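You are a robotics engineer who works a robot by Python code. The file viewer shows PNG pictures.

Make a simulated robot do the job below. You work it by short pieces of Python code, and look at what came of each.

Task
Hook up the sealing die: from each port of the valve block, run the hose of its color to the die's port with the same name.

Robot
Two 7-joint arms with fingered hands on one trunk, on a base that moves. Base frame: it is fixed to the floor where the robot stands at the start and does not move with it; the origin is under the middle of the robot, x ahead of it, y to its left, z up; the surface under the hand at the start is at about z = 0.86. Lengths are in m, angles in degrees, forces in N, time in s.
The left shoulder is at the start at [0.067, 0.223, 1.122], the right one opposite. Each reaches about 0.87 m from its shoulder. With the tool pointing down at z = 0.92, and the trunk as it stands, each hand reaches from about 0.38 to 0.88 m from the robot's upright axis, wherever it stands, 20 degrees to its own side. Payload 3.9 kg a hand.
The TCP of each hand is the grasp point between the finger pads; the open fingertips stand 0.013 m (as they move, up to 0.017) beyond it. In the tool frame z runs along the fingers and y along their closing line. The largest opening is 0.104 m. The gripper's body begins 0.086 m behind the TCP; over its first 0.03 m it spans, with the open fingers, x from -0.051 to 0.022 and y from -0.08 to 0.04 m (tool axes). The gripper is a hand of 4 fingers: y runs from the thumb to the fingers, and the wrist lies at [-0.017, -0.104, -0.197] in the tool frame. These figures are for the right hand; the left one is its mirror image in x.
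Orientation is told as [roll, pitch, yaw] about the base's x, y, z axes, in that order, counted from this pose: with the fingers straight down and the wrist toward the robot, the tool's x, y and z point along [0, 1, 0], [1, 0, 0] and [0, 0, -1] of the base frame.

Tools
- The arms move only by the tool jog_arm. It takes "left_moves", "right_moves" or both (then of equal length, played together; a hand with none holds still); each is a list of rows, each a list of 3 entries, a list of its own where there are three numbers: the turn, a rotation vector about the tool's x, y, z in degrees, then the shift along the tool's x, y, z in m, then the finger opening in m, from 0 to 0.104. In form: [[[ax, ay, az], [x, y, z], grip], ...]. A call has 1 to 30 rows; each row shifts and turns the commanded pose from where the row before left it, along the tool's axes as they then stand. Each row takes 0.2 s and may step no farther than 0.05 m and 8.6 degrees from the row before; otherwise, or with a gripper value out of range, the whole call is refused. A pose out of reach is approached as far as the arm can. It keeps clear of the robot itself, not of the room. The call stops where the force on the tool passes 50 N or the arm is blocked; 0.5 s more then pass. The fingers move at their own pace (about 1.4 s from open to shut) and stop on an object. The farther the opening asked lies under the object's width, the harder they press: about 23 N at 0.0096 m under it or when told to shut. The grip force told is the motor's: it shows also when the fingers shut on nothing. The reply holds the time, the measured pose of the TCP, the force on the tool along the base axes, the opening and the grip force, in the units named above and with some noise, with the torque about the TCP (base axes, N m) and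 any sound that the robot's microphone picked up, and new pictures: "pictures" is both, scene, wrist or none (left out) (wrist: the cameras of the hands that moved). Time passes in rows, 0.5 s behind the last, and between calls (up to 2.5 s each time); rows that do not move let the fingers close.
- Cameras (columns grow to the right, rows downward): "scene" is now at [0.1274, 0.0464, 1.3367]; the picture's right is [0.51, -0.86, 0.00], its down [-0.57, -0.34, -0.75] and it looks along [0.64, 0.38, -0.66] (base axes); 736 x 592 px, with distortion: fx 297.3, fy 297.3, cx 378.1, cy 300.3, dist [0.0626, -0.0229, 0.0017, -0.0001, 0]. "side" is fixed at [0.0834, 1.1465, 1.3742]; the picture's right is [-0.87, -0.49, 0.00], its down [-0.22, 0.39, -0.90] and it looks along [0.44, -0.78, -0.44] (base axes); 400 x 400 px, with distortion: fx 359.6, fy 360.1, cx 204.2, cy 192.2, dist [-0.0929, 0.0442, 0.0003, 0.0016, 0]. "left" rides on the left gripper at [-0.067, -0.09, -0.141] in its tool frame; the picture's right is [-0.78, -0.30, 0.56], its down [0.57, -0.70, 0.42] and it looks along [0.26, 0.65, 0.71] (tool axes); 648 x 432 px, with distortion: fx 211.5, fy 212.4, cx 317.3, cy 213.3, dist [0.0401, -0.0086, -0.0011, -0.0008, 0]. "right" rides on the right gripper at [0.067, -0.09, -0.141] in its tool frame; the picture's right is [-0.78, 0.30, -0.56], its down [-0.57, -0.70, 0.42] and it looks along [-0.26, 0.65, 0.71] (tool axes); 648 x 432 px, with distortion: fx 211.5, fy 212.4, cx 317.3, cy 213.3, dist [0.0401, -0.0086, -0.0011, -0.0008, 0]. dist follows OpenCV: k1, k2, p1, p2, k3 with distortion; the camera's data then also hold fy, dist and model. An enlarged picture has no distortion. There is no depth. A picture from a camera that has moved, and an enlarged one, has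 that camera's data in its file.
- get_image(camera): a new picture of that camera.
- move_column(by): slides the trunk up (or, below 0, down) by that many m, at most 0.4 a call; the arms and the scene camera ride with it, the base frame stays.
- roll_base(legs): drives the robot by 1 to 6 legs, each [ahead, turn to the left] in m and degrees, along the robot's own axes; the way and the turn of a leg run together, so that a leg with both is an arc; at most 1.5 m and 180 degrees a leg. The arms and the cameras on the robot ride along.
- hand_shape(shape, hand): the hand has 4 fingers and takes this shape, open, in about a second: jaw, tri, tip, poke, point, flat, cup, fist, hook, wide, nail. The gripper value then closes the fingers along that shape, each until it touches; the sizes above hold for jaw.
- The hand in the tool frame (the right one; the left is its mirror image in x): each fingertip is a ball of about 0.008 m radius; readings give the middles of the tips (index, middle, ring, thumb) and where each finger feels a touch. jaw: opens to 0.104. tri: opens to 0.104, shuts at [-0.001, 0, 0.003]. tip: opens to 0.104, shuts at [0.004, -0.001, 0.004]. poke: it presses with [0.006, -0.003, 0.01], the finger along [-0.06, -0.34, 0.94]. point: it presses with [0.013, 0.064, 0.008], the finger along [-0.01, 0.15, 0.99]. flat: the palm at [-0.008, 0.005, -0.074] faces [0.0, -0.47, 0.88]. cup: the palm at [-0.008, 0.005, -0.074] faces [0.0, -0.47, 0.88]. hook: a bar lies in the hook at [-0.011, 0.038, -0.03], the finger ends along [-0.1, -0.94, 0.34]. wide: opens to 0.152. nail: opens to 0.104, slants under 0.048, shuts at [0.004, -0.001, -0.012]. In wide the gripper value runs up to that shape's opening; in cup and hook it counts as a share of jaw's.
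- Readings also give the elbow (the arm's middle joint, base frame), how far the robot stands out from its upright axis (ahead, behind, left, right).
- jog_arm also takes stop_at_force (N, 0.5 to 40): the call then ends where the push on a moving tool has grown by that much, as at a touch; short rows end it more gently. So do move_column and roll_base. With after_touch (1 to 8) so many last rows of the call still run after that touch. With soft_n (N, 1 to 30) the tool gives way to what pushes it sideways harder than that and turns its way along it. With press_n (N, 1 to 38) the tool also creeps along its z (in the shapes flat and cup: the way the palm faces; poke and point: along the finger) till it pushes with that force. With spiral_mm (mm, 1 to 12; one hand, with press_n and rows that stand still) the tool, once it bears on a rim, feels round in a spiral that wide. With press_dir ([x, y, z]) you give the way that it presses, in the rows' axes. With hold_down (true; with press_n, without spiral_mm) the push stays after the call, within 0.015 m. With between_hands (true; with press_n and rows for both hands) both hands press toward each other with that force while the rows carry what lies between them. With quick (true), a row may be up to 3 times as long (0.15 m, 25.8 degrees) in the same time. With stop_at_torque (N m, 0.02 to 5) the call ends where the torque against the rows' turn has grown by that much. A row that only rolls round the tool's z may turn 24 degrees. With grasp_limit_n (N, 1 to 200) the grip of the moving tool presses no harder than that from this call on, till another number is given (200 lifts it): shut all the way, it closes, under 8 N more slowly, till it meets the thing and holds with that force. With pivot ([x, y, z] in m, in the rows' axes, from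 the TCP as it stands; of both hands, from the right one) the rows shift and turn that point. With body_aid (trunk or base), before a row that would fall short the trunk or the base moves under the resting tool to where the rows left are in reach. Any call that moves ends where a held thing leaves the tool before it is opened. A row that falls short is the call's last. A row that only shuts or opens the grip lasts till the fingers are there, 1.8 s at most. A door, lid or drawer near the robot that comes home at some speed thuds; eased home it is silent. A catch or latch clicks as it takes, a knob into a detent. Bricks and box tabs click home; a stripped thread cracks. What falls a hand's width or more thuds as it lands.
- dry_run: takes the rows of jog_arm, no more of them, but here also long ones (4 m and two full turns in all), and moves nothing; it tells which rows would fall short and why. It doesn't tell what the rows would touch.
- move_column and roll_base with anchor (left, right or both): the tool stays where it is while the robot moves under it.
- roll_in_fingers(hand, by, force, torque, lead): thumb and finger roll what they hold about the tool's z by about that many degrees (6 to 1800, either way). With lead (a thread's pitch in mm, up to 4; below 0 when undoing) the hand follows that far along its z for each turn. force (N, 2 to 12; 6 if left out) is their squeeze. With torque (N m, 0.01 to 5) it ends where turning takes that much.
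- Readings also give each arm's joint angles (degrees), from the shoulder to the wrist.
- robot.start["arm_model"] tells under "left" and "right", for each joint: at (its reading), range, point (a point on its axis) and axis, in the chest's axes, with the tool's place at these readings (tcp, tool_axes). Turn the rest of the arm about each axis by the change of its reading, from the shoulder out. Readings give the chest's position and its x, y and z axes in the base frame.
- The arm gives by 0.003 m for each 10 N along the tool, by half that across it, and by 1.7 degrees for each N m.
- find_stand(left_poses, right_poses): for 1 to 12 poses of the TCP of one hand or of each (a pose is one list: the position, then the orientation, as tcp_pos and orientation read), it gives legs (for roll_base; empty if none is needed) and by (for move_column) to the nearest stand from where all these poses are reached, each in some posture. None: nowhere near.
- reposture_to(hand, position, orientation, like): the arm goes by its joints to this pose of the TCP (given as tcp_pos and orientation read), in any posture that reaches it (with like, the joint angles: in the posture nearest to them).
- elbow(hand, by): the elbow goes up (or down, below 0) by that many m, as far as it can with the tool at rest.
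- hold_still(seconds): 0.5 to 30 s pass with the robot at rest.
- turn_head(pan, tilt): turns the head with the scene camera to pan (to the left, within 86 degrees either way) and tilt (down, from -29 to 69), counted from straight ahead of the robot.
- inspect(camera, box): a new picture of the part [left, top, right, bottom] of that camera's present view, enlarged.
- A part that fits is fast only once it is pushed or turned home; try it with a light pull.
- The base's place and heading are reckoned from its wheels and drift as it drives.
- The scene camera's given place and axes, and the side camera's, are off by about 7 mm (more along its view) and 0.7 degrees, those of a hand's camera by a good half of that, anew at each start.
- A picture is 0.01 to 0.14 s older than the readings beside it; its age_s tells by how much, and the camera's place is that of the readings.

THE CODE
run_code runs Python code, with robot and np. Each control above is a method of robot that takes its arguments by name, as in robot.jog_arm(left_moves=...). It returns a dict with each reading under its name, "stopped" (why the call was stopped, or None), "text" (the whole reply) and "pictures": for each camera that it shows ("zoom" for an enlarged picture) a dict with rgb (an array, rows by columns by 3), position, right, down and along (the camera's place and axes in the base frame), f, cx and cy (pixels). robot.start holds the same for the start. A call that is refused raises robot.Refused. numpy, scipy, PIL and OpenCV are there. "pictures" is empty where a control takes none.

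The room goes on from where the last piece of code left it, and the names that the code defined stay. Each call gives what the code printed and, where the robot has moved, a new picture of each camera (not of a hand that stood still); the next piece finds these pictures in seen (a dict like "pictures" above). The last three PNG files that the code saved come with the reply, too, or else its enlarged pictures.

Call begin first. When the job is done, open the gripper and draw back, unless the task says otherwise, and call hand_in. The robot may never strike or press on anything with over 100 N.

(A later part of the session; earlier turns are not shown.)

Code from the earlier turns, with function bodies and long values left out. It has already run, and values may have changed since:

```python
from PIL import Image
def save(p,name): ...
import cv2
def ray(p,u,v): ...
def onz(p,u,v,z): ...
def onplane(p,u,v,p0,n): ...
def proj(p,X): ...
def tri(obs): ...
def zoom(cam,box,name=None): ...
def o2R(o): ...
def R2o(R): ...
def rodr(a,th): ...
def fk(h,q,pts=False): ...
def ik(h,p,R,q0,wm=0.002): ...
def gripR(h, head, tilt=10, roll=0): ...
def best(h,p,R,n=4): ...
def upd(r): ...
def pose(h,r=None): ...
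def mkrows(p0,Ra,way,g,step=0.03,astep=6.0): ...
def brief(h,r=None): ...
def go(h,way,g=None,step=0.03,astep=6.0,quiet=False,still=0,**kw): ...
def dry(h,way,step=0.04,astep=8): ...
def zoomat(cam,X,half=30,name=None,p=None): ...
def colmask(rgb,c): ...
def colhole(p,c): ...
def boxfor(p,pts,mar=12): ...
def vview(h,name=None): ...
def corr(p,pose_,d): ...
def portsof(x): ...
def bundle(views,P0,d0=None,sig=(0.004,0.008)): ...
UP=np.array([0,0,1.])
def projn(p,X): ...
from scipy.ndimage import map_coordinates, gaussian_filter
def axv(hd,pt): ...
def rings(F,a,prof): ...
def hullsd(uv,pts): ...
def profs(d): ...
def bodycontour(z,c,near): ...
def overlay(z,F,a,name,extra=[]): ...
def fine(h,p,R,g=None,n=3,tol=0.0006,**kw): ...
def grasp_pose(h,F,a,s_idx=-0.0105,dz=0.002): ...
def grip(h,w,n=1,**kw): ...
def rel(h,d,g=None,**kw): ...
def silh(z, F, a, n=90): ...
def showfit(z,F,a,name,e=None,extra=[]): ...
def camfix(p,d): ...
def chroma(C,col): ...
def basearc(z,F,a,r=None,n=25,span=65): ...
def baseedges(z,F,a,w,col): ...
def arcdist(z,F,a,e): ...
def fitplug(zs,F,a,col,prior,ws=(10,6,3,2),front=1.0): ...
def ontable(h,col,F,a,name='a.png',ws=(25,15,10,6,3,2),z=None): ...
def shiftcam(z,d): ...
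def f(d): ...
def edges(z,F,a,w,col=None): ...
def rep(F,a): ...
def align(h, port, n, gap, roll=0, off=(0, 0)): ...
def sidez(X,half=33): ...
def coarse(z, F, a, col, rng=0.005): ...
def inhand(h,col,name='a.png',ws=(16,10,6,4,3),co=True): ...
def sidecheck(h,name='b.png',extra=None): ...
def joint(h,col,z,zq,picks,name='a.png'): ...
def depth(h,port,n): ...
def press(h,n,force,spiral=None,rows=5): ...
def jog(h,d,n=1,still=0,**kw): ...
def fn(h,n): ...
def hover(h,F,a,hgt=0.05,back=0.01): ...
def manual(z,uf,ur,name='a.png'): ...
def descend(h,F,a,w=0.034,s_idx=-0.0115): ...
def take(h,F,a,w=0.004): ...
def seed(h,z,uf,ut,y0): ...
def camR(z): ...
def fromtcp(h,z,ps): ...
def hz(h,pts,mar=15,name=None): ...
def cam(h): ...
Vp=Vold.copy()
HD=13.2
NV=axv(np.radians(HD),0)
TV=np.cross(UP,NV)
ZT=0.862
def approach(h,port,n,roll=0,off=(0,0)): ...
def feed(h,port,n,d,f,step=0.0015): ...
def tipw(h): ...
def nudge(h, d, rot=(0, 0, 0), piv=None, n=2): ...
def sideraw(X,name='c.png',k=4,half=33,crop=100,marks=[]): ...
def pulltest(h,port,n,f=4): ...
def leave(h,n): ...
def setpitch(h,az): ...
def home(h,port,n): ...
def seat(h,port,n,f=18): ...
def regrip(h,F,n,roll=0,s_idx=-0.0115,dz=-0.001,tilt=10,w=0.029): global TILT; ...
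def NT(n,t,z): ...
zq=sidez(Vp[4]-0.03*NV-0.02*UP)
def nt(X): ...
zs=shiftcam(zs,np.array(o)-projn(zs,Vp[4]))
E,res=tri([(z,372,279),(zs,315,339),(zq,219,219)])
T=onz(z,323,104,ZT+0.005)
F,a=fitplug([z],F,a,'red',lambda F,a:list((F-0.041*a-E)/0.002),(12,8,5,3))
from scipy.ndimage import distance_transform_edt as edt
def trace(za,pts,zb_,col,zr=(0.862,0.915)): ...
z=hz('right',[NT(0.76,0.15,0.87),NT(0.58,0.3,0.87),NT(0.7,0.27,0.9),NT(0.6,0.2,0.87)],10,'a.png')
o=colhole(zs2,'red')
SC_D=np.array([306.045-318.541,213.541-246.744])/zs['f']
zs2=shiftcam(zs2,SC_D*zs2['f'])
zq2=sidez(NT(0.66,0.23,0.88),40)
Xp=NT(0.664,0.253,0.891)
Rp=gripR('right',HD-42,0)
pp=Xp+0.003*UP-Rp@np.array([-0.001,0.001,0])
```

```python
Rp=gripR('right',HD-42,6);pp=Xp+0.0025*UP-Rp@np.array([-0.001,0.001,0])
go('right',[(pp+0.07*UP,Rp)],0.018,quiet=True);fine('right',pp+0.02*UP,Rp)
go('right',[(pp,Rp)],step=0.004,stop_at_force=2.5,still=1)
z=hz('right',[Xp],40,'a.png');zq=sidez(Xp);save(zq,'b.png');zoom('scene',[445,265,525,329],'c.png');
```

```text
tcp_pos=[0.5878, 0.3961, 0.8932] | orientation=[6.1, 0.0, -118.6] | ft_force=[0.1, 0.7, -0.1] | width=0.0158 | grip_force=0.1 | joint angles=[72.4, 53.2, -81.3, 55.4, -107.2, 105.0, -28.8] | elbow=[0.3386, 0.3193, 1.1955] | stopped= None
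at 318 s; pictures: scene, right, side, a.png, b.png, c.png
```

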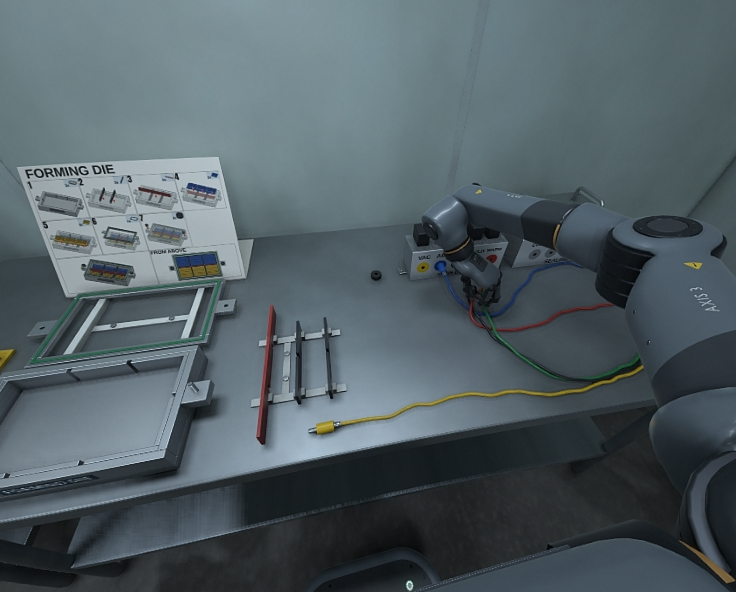

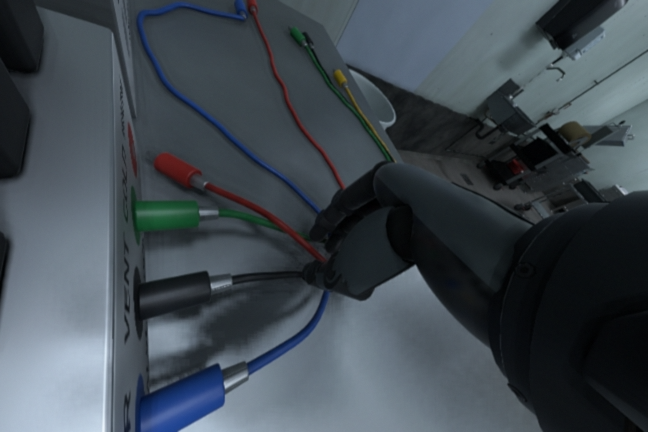

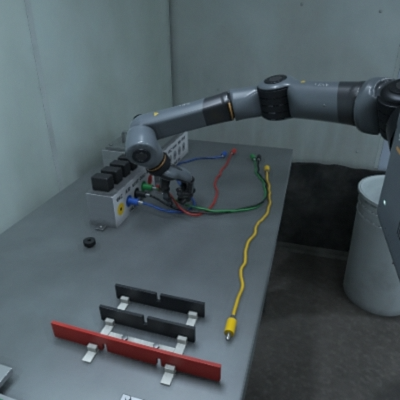

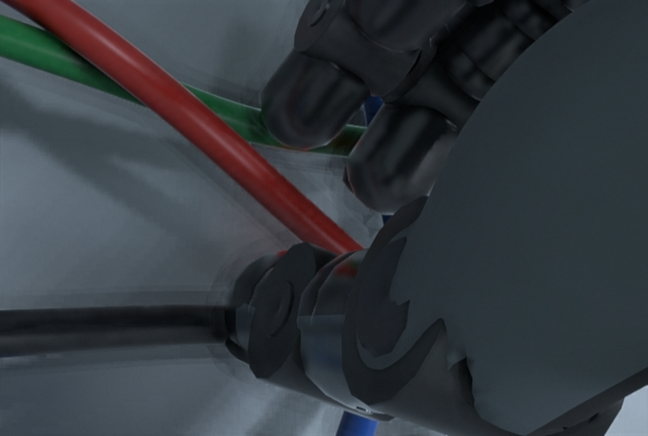

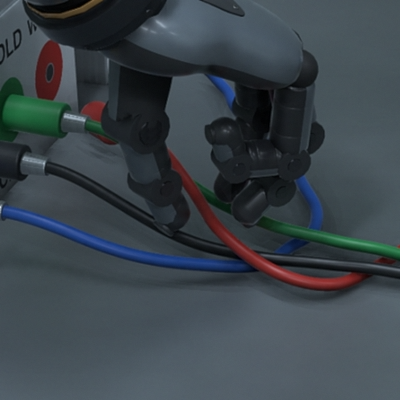

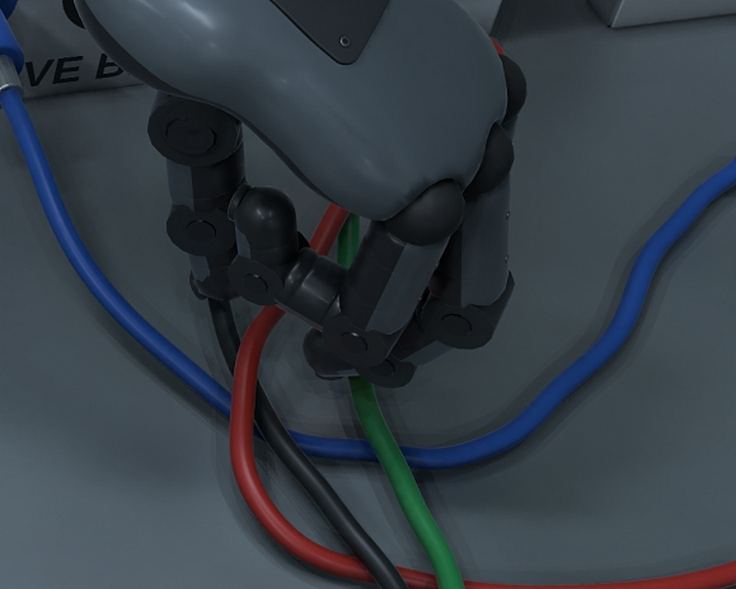

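```python
rel('right',-0.001*UP,quiet=True)
r=grip('right',0.0,3,grasp_limit_n=10);brief('right')
rel('right',0.03*UP-0.01*NV,step=0.006)
zoom('scene',[445,245,545,325],'c.png');zq=sidez(Xp+0.02*UP,40);save(zq,'b.png')
```

```text
tcp_pos=[0.5878, 0.3977, 0.8935] | orientation=[6.1, 0.0, -118.6] | ft_force=[-0.3, -0.3, 0.0] | mean force=[0.04, 0.06, 0.23] | width=0.0002 | grip_force=9.6 | joint angles=[72.4, 53.3, -81.3, 55.4, -107.2, 104.9, -28.9] | elbow=[0.3386, 0.3193, 1.1955] | stopped= None
tcp_pos=[0.5771, 0.394, 0.9225] | orientation=[6.1, 0.0, -118.6] | ft_force=[0.4, -0.8, -0.2] | width=0.0002 | grip_force=9.7 | joint angles=[74.1, 57.3, -80.7, 61.2, -106.1, 107.8, -27.6] | elbow=[0.3365, 0.3035, 1.2094] | stopped= None
at 322 s; pictures: scene, right, side, c.png, b.png
```

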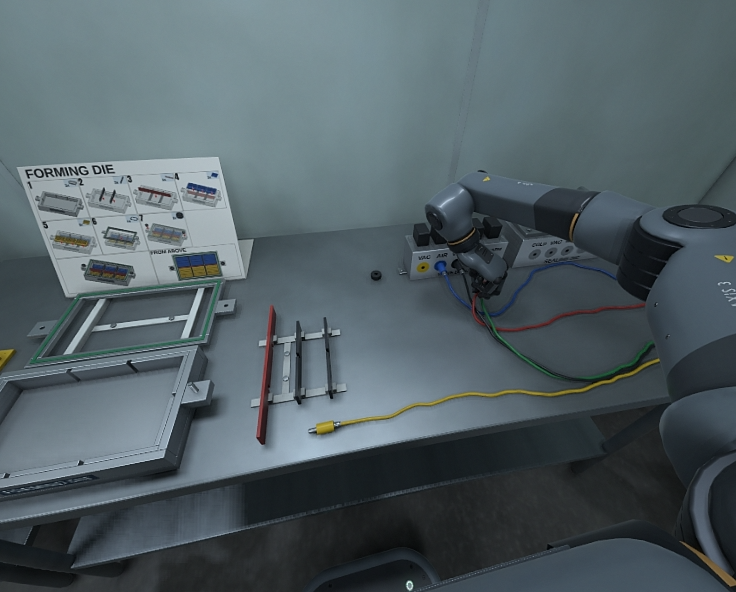

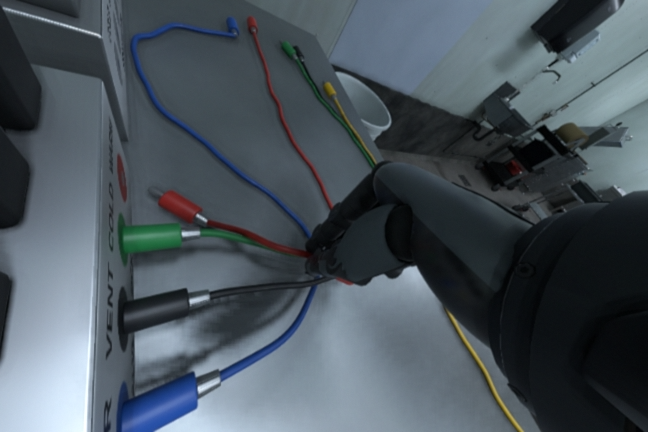

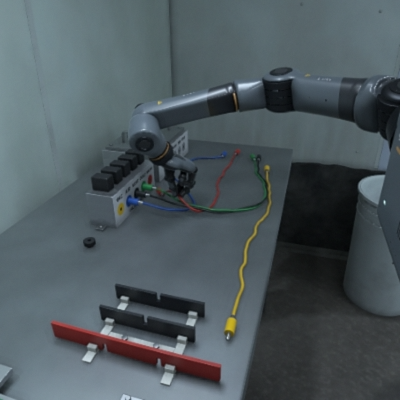

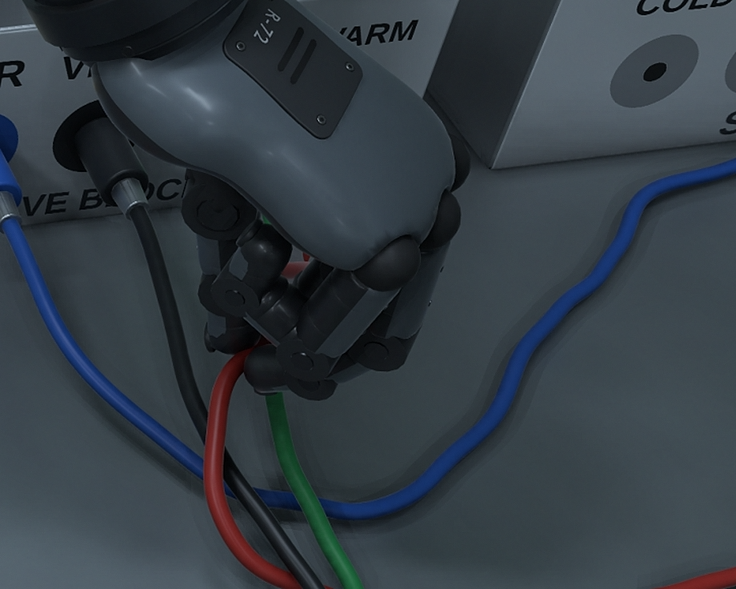

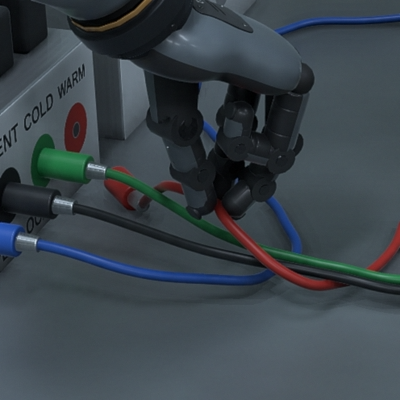

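```python
p,R=pose('right')
go('right',[(p+0.05*UP-0.02*NV,R),(p+0.10*UP-0.035*NV,gripR('right',HD-20,6))],step=0.01,astep=3)
zq=sidez(Xp+0.05*UP,50);save(zq,'b.png')
```

```text
tcp_pos=[0.545, 0.3863, 1.022] | orientation=[5.6, 0.0, -96.8] | ft_force=[0.1, 1.3, 0.0] | width=0.0002 | grip_force=10.0 | joint angles=[90.3, 75.1, -91.1, 87.0, -102.5, 106.0, -40.5] | elbow=[0.2961, 0.2473, 1.289] | stopped= None
at 325 s; pictures: scene, right, side, b.png
```

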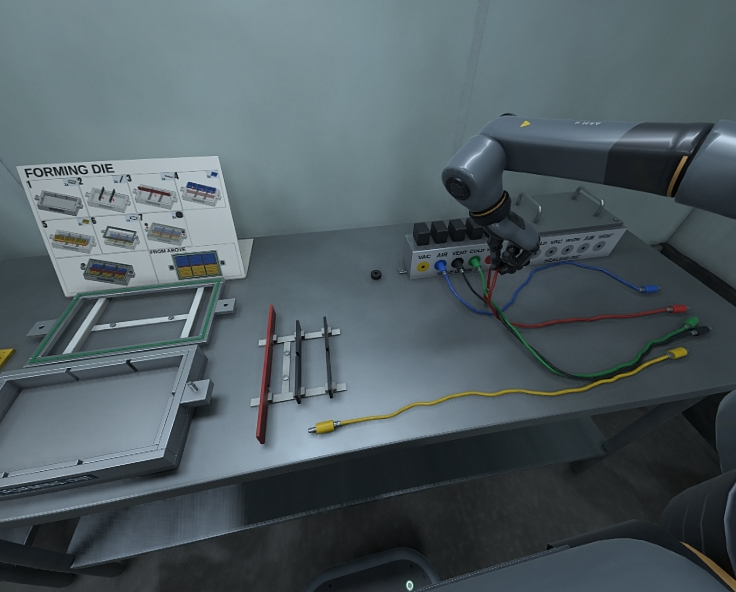

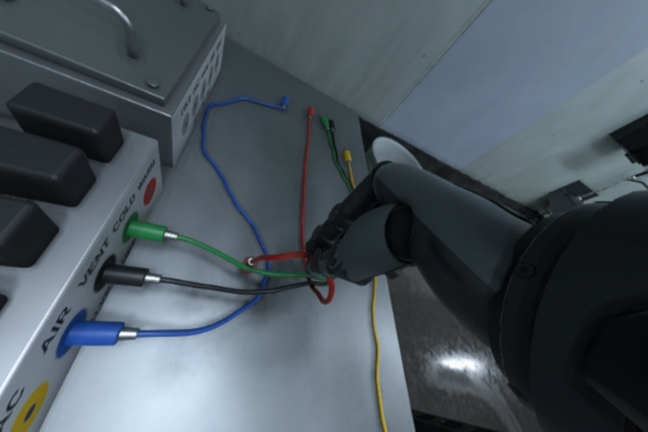

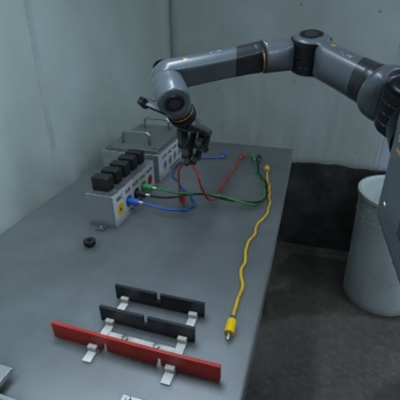

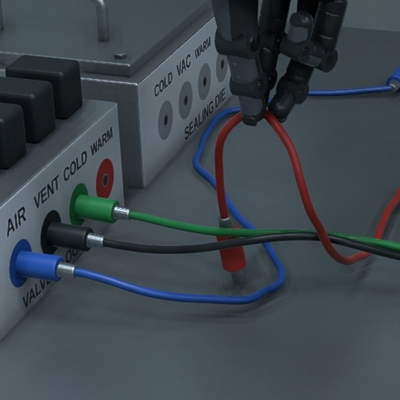

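```python
p,R=pose('right');print(nt(p))
go('right',[(NT(0.585,0.245,1.065),gripR('right',HD-10,6))],step=0.01,astep=3)
zq=sidez(NT(0.6,0.25,0.96),55);save(zq,'a.png')
go('right',[(NT(0.585,0.33,1.068),gripR('right',HD+20,6))],step=0.008,astep=3)
zq=sidez(NT(0.6,0.3,0.96),55);save(zq,'b.png')
```

```text
[0.6188 0.2516 1.022 ]
tcp_pos=[0.5122, 0.3716, 1.0672] | orientation=[6.0, 0.1, -86.8] | ft_force=[0.4, -0.1, -0.6] | width=0.0002 | grip_force=10.3 | joint angles=[94.3, 86.2, -89.0, 100.5, -104.1, 106.8, -48.1] | elbow=[0.2567, 0.2108, 1.3085] | stopped= None
tcp_pos=[0.4966, 0.4542, 1.0675] | orientation=[6.2, 0.1, -57.1] | ft_force=[-0.4, -0.3, -1.0] | width=0.0002 | grip_force=10.2 | joint angles=[97.5, 84.8, -88.2, 112.2, -107.3, 97.2, -61.5] | elbow=[0.2595, 0.2177, 1.3158] | stopped= None
at 332 s; pictures: scene, right, side, a.png, b.png
```

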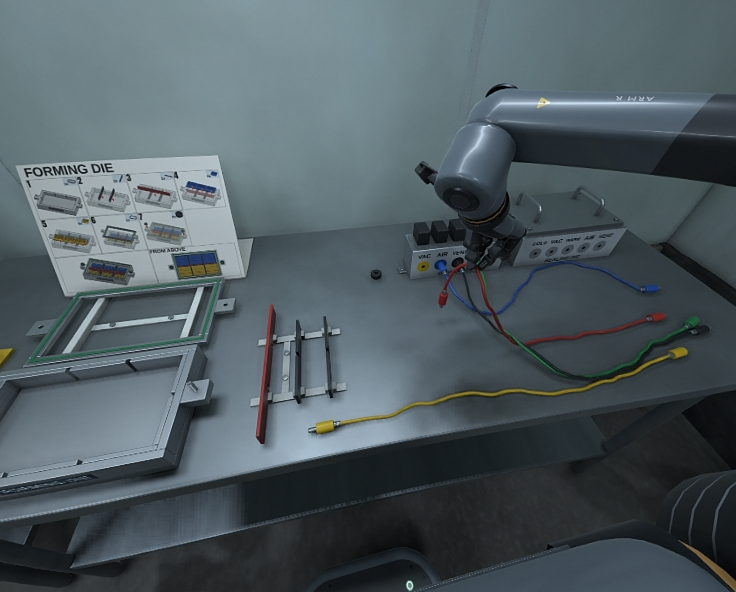

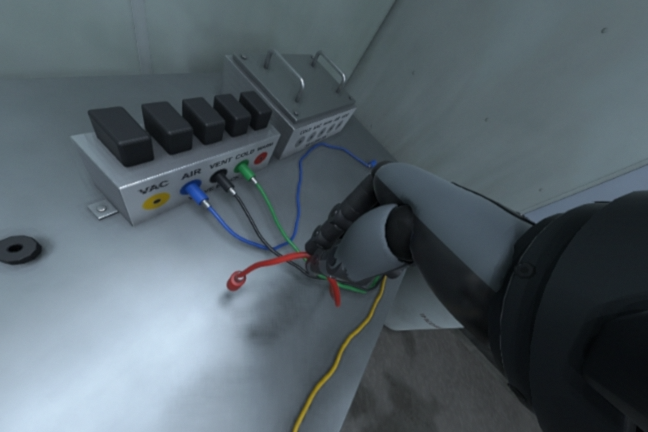

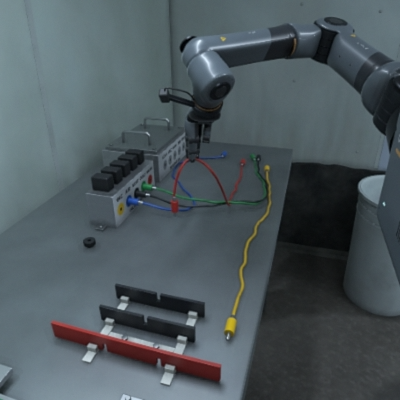

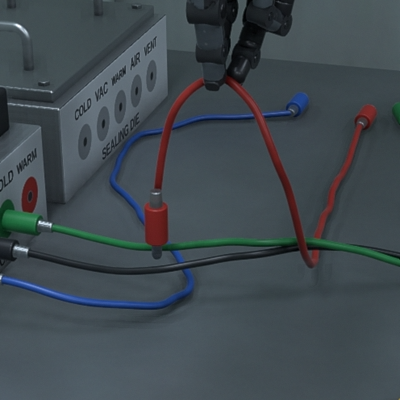

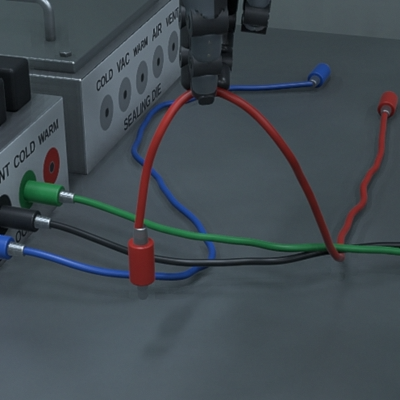

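```python
Rl=gripR('right',HD+65,6)
go('right',[(NT(0.605,0.43,1.04),Rl),(NT(0.61,0.435,1.005),Rl),(NT(0.595,0.405,0.97),Rl),(NT(0.578,0.37,0.92),Rl),(NT(0.572,0.355,0.888),Rl)],step=0.008,astep=3)
grip('right',0.03,2,grasp_limit_n=200)
rel('right',0.07*UP)
```

```text
tcp_pos=[0.4745, 0.4765, 0.8888] | orientation=[6.1, 0.0, -11.5] | ft_force=[0.3, 0.6, 0.2] | width=0.0002 | grip_force=9.8 | joint angles=[77.9, 86.7, -96.3, 120.7, -134.0, 55.9, -80.4] | elbow=[0.2541, 0.1962, 1.2719] | stopped= None
tcp_pos=[0.4768, 0.478, 0.9563] | orientation=[6.1, 0.0, -11.4] | ft_force=[0.1, -0.2, 0.0] | width=0.0297 | grip_force=0.1 | joint angles=[83.5, 93.3, -92.1, 123.8, -123.3, 59.5, -89.1] | elbow=[0.2283, 0.1811, 1.2922] | stopped= None
at 346 s; pictures: scene, right, side
```

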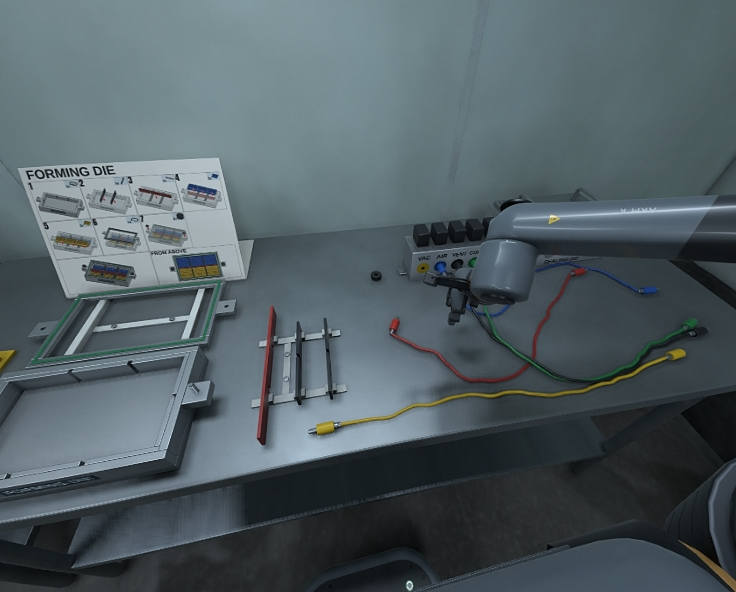

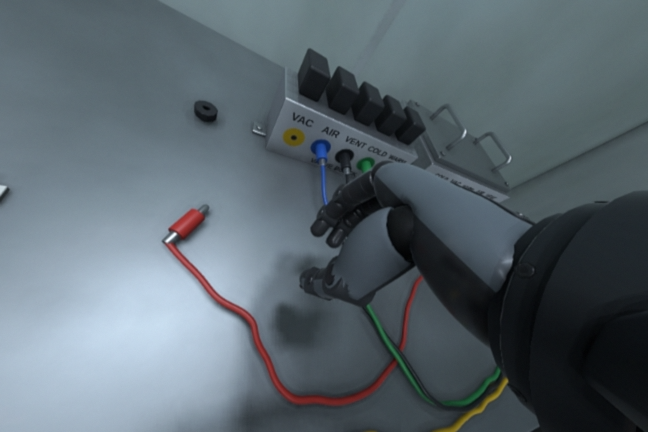

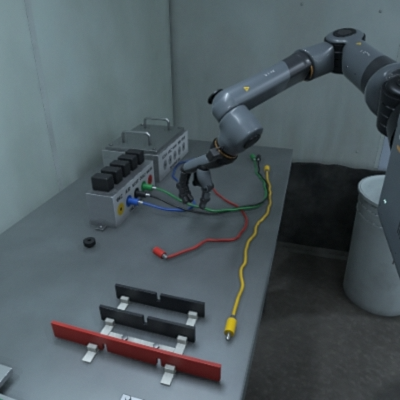

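```python
c=cam('right');F=onz(c,200,213,ZT+0.009);B=onz(c,177,232,ZT+0.009);a=(F-B)/np.linalg.norm(F-B);print(nt(F),nt(a))
TILT=2
ph,Rh=hover('right',F,a,0.06)
dry('right',[(ph,Rh)])
go('right',[(ph+0.03*UP,Rh),(ph,Rh)],0.034)
z=hz('right',[F+0.015*a,F-0.035*a],25)
Fr,ar,z=ontable('right','red',coarse(z,F,a,'red',0.008),a,'a.png',ws=(14,10,6,3,2),z=z)
```

```text
[0.6401 0.4575 0.871 ] [ 0.8546 -0.5193  0.    ]
13 every row is in reach
right fingertips at the last pose, as now bent (base frame): [[0.491, 0.575, 0.934], [0.472, 0.581, 0.933], [0.462, 0.617, 0.99], [0.498, 0.623, 0.934]]
tcp_pos=[0.4891, 0.5998, 0.9385] | orientation=[2.2, -0.2, -108.4] | ft_force=[-0.4, 0.1, -1.1] | width=0.0335 | grip_force=0.0 | joint angles=[95.9, 36.5, -107.1, 66.4, -76.8, 102.2, -13.6] | elbow=[0.3489, 0.4288, 1.2707] | stopped= None
red F [0.518  0.5914 0.8707] head -14.5 pitch 2.2
at 351 s; pictures: scene, right, side, a.png
```

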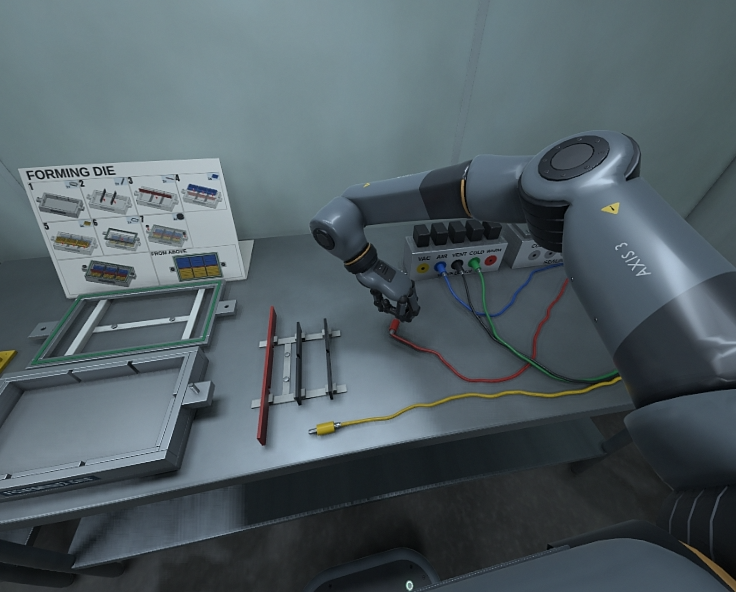

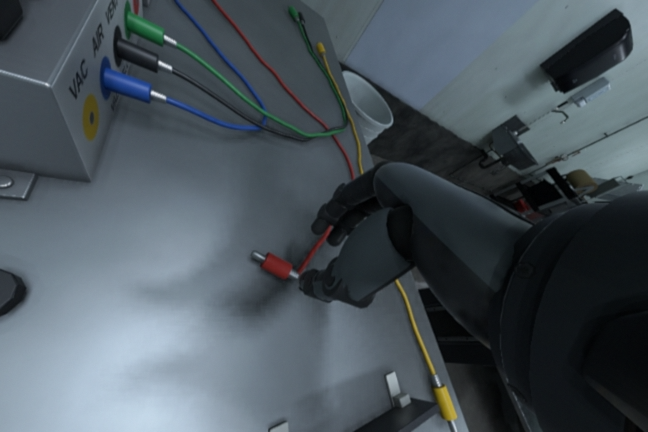

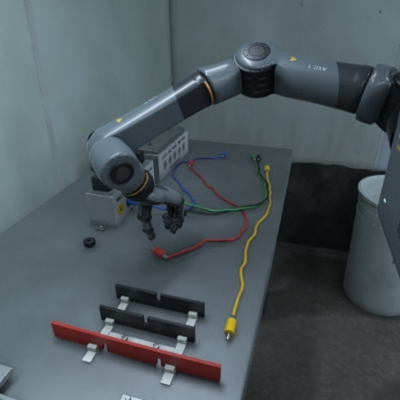

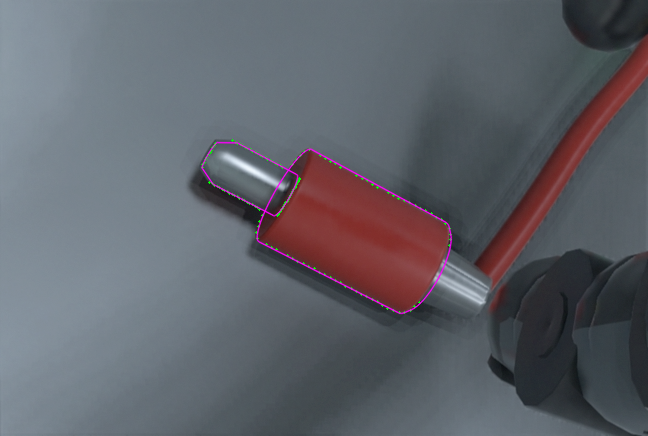

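```python
ar=ar.copy();ar[2]=0;ar/=np.linalg.norm(ar)
pg,Rg=descend('right',Fr,ar,s_idx=-0.0105)
jog('right',-0.0008*UP,still=2);brief('right')
take('right',Fr,ar)
r=rel('right',[0,0,0.03],step=0.008)
z=inhand('right','red',ws=(10,6,4,3))
```

```text
tcp_pos=[0.4996, 0.5966, 0.8735] | orientation=[2.2, 0.1, -104.3] | ft_force=[-0.1, -1.1, 0.1] | width=0.0336 | grip_force=0.1 | joint angles=[90.1, 32.1, -108.9, 61.3, -81.0, 96.3, -17.6] | elbow=[0.3551, 0.4413, 1.2344] | stopped= stopped in row 10 (right hand): the force on the tool changed by as much as was asked; the commanded pose now lies on the row's line, as far along as the tool got
    right_touch: [-, [-0.016, 0.0229, 0.0137], -, -]
    stopped in row 10 (right hand): the force on the tool changed by as much as was asked; the commanded pose now lies on the row's line, as far along as the tool got
expected z 0.8742887869017648
tcp_pos=[0.4984, 0.5979, 0.8727] | orientation=[2.1, -0.3, -104.2] | ft_force=[0.8, -1.0, 2.0] | mean force=[0.23, -0.95, 2.49] | width=0.0342 | grip_force=0.0 | joint angles=[90.1, 31.8, -108.9, 61.0, -81.0, 96.4, -17.7] | elbow=[0.3569, 0.4426, 1.2338] | stopped= None
    right_touch: [-, [-0.016, 0.0223, 0.0135], -, -]
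tcp_pos=[0.4991, 0.5979, 0.8726] | orientation=[2.0, 0.0, -104.2] | ft_force=[-0.4, -0.5, 1.4] | mean force=[0.28, -0.11, 0.78] | width=0.0156 | grip_force=23.4 | joint angles=[90.0, 31.8, -109.0, 60.9, -81.1, 96.3, -17.7] | elbow=[0.3569, 0.4426, 1.2338] | stopped= None
    right_touch: [[0.008, 0.0101, 0.0032], [-0.0099, 0.0095, 0.0034], -, [0.0005, -0.0078, 0.0023]]
held (array([0.0198, 0.0016, 0.0026]), array([0.9994, 0.0059, 0.0349]))
tcp_pos=[0.4987, 0.5982, 0.9024] | orientation=[2.0, 0.1, -104.2] | ft_force=[0.5, 0.0, 0.7] | width=0.0153 | grip_force=23.3 | joint angles=[92.7, 34.3, -108.0, 63.7, -80.3, 98.5, -17.7] | elbow=[0.354, 0.438, 1.2491] | stopped= None
    right_touch: [[0.0086, 0.0112, 0.0024], [-0.0102, 0.0107, 0.0034], -, [0.0, -0.007, 0.0021]]
tips [[0.008, 0.0159, 0.0048], [-0.0112, 0.0148, 0.0025], [0.0001, -0.0133, 0.0017]] y0 0.001
in hand F [0.0202 0.0005 0.0034] axis [ 0.9994 -0.0151 -0.0318] tip [0.0352 0.0003 0.003 ] pitch in base 3.8
at 361 s; pictures: scene, right, side, a.png
```

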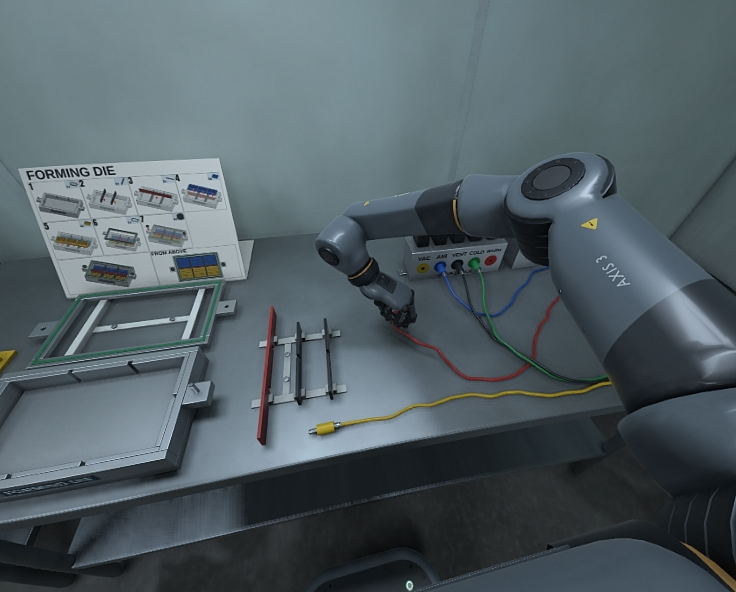

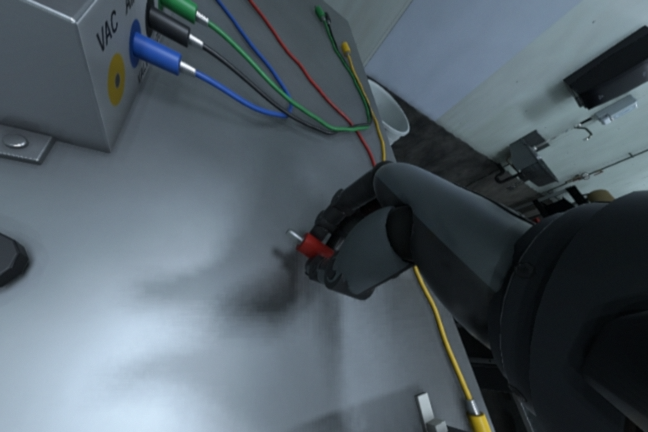

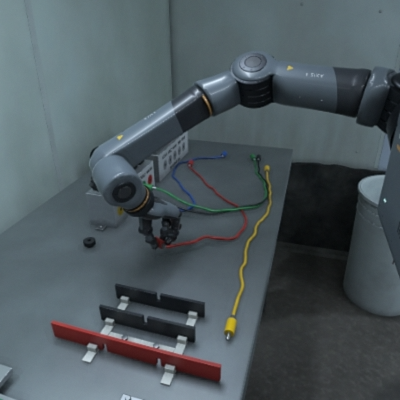

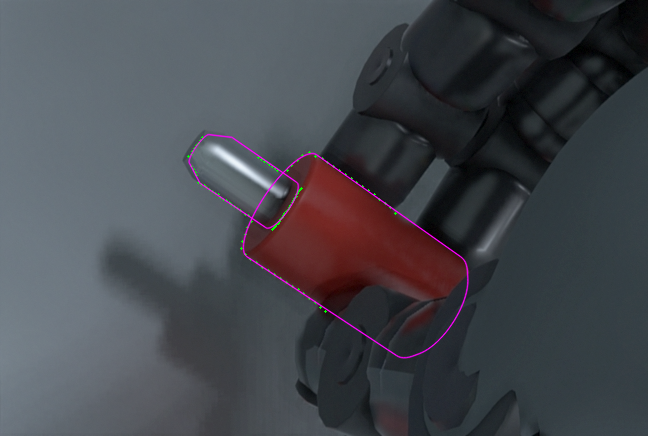

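```python
go('right',[(NT(0.62,0.46,0.95),gripR('right',HD+10,3)),(NT(0.61,0.47,0.98),gripR('right',HD+70,3))],step=0.015,astep=4)
zq=sidez(pose('right')[0]-0.03*UP,50);save(zq,'c.png')
p1,R1=align('right',Vp[4],NV,0.05)
go('right',[(NT(0.62,0.36,0.985),gripR('right',HD+35,3)),(NT(0.66,0.22,0.97),gripR('right',HD+5,3)),(p1+[0,0,0.045],R1),(p1+0.015*UP,R1)],step=0.015,astep=4)
z=inhand('right','red',ws=(10,6,4,3));zq=sidecheck('right')
```

```text
tcp_pos=[0.4877, 0.594, 0.9796] | orientation=[3.2, 0.0, -6.9] | ft_force=[-0.6, -0.2, 0.4] | width=0.0154 | grip_force=23.0 | joint angles=[109.3, 67.0, -111.8, 112.3, -113.3, 60.3, -80.8] | elbow=[0.3044, 0.2947, 1.351] | stopped= None
    right_touch: [[0.0078, 0.0103, 0.0033], [-0.01, 0.0082, 0.0024], -, [0.0012, -0.008, 0.0021]]
tcp_pos=[0.6432, 0.3184, 0.9217] | orientation=[-1.9, 0.0, -77.5] | ft_force=[-0.2, -0.3, -0.6] | width=0.0154 | grip_force=23.3 | joint angles=[91.0, 62.5, -115.1, 58.6, -95.5, 77.4, -72.4] | elbow=[0.3289, 0.2964, 1.2651] | stopped= None
    right_touch: [[0.0084, 0.0102, 0.0029], [-0.0098, 0.0089, 0.0029], -, [-0.0001, -0.0075, 0.0013]]
tips [[0.0083, 0.0152, 0.0036], [-0.0104, 0.0142, 0.0032], [0.0001, -0.0133, 0.0017]] y0 0.0007
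in hand F [0.0203 0.0002 0.0036] axis [ 0.9987 -0.0256 -0.0434] tip [ 0.0353 -0.0002  0.0029] pitch in base 0.6
at 373 s; pictures: scene, right, side, c.png, a.png, b.png
```

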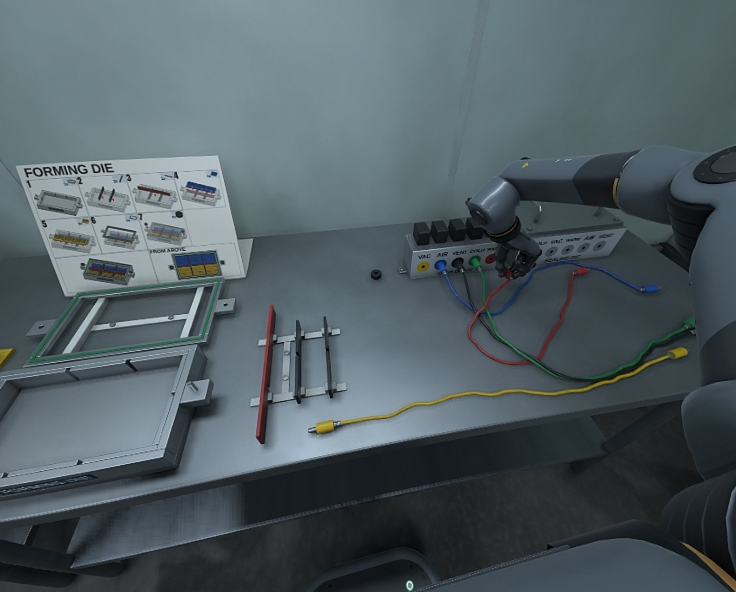

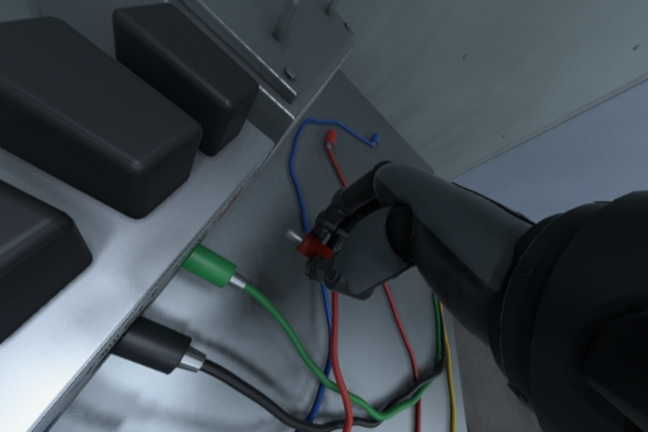

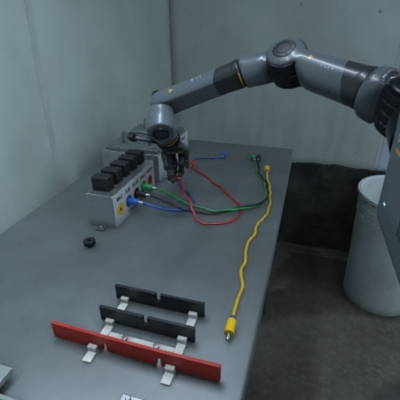

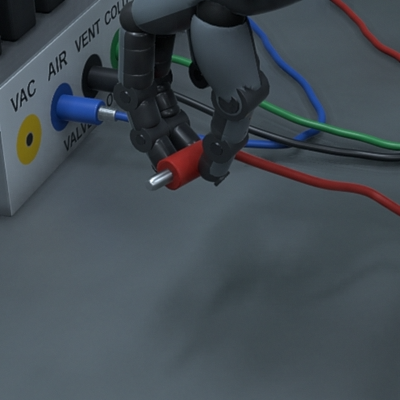

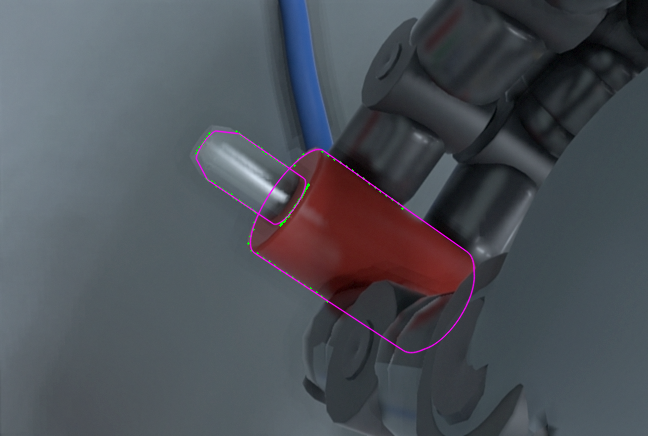

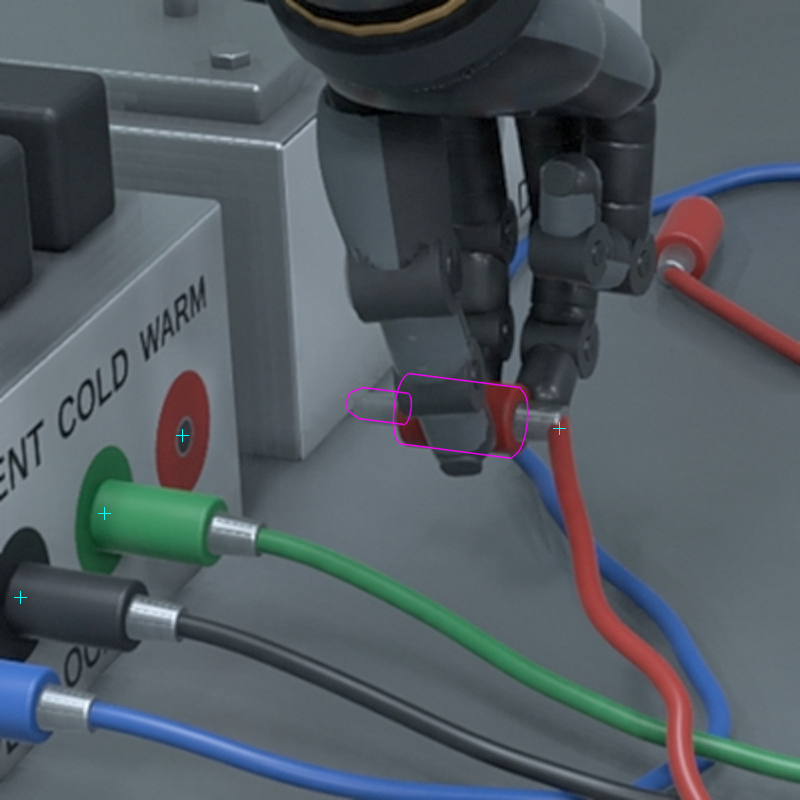

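```python
setpitch('right',0.0)
p1,R1=approach('right',Vp[4],NV,off=(-0.0008,0.0012));brief('right')
def sceneraw(X,name='b.png',half=30,marks=[]):
    sc=robot.get_image(camera='scene')['pictures']['scene'];u,v=proj(sc,X)+SC_D*sc['f'];z=zoom('scene',[u-half,v-half*0.8,u+half,v+half*0.8]);z=shiftcam(z,SC_D*z['f'])
    im=(255*np.clip(z['rgb']/200.,0,1)**0.6).astype(np.uint8)
    for X in marks: cv2.drawMarker(im,tuple(int(a) for a in projn(z,X).round()),(255,0,255),cv2.MARKER_CROSS,10,1)
    Image.fromarray(im).save(name);return z
mk=[Vp[4]-NV*s for s in(0,0.005,0.01,0.02,0.05,0.06)]
zq=sideraw(Vp[4]-0.025*NV,marks=mk);zs=sceneraw(Vp[4]-0.025*NV+0.01*TV,marks=mk+[Vp[3]-0.041*NV,Vp[3]])
```

```text
depth -6.5 mm, side -0.9, up 1.1 | force n,t,z [ 0.1 -0.2  0.1]
tcp_pos=[0.684, 0.326, 0.9056] | orientation=[-0.2, -0.2, -78.1] | ft_force=[0.1, -0.2, 0.1] | width=0.0159 | grip_force=22.8 | joint angles=[85.8, 53.1, -112.6, 41.8, -93.5, 75.3, -77.6] | elbow=[0.3438, 0.3314, 1.2347] | stopped= None
    right_touch: [[0.008, 0.0102, 0.0024], [-0.0097, 0.009, 0.0027], -, [0.0002, -0.0086, 0.0025]]
at 377 s; pictures: scene, right, side, c.png, b.png
```

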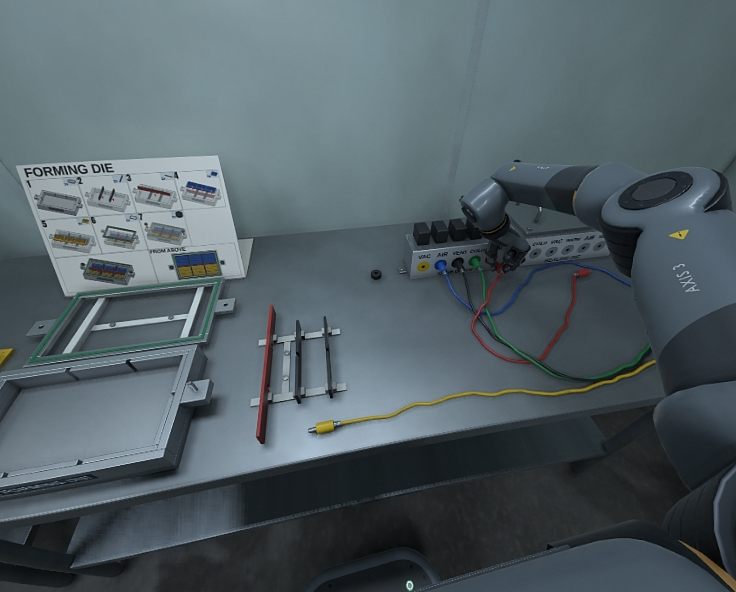

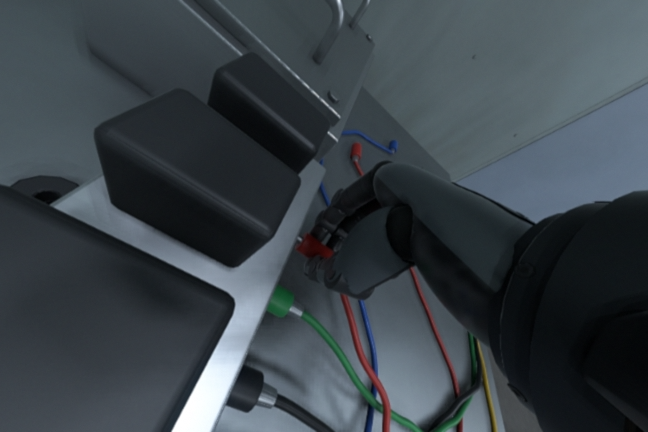

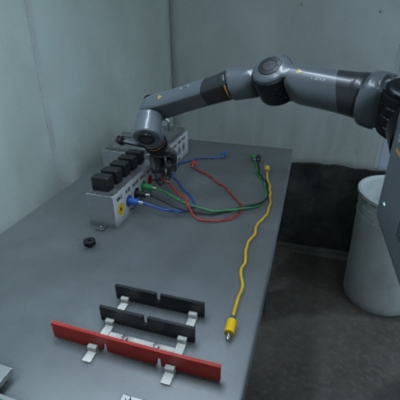

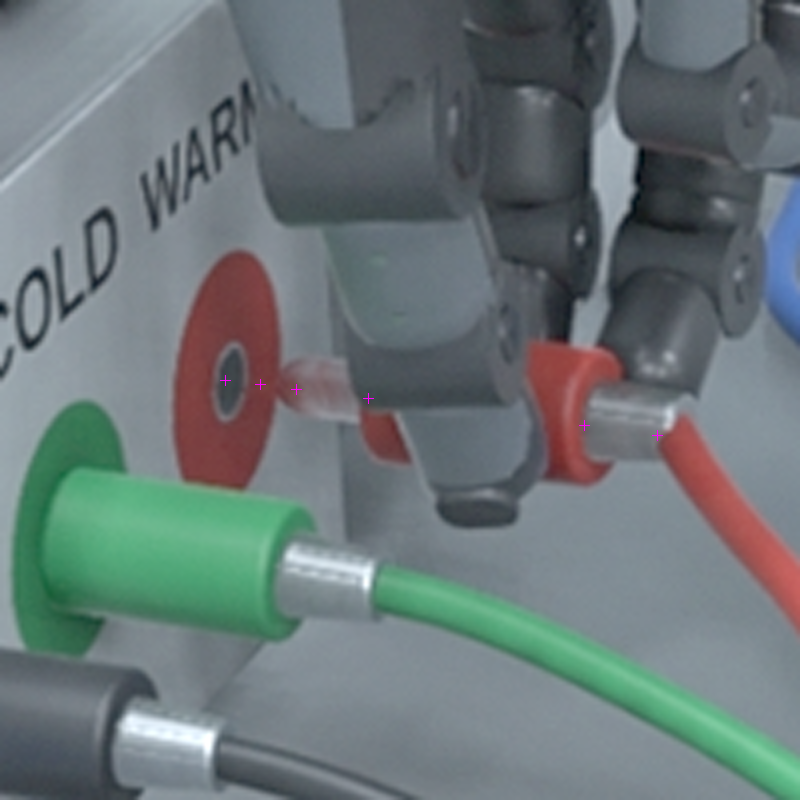

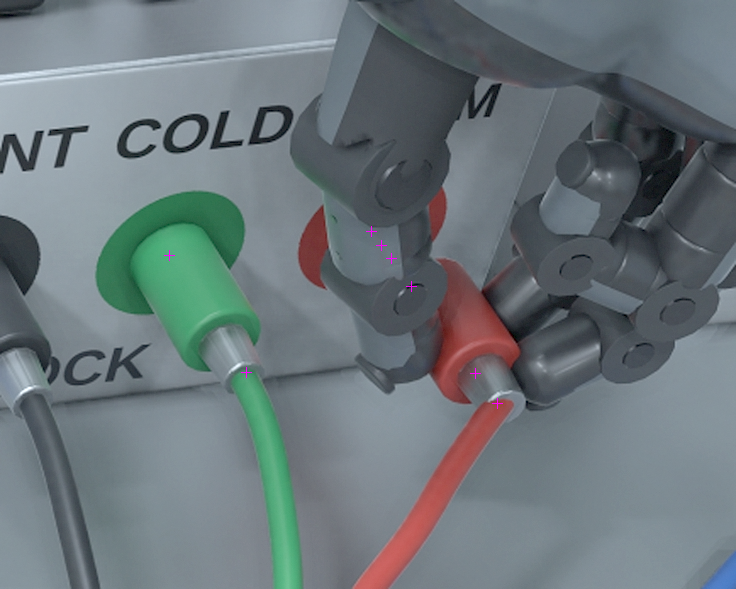

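```python
nudge('right',0.0008*TV+0.0003*UP)
d=feed('right',Vp[4],NV,0.015,5)
zq=sideraw(Vp[4]-0.025*NV,marks=mk)
```

```text
tcp_pos=[0.6913, 0.3277, 0.9069] | orientation=[-0.1, -0.3, -78.2] | ft_force=[-2.4, -0.8, -0.8] | width=0.0157 | grip_force=23.4 | joint angles=[84.9, 50.8, -112.0, 37.6, -93.0, 75.5, -79.5] | elbow=[0.3465, 0.3404, 1.2273] | stopped= stopped in row 8 (right hand): the force on the tool changed by as much as was asked; the commanded pose now lies on the row's line, as far along as the tool got
    right_touch: [[0.0083, 0.0097, 0.0033], [-0.0098, 0.009, 0.004], -, [-0.0002, -0.0072, 0.0027]]
    stopped in row 8 (right hand): the force on the tool changed by as much as was asked; the commanded pose now lies on the row's line, as far along as the tool got
depth 1.0 mm, side -1.0, up 2.5 | force n,t,z [-2.5 -0.2 -0.8]
at 380 s; pictures: scene, right, side, c.png
```

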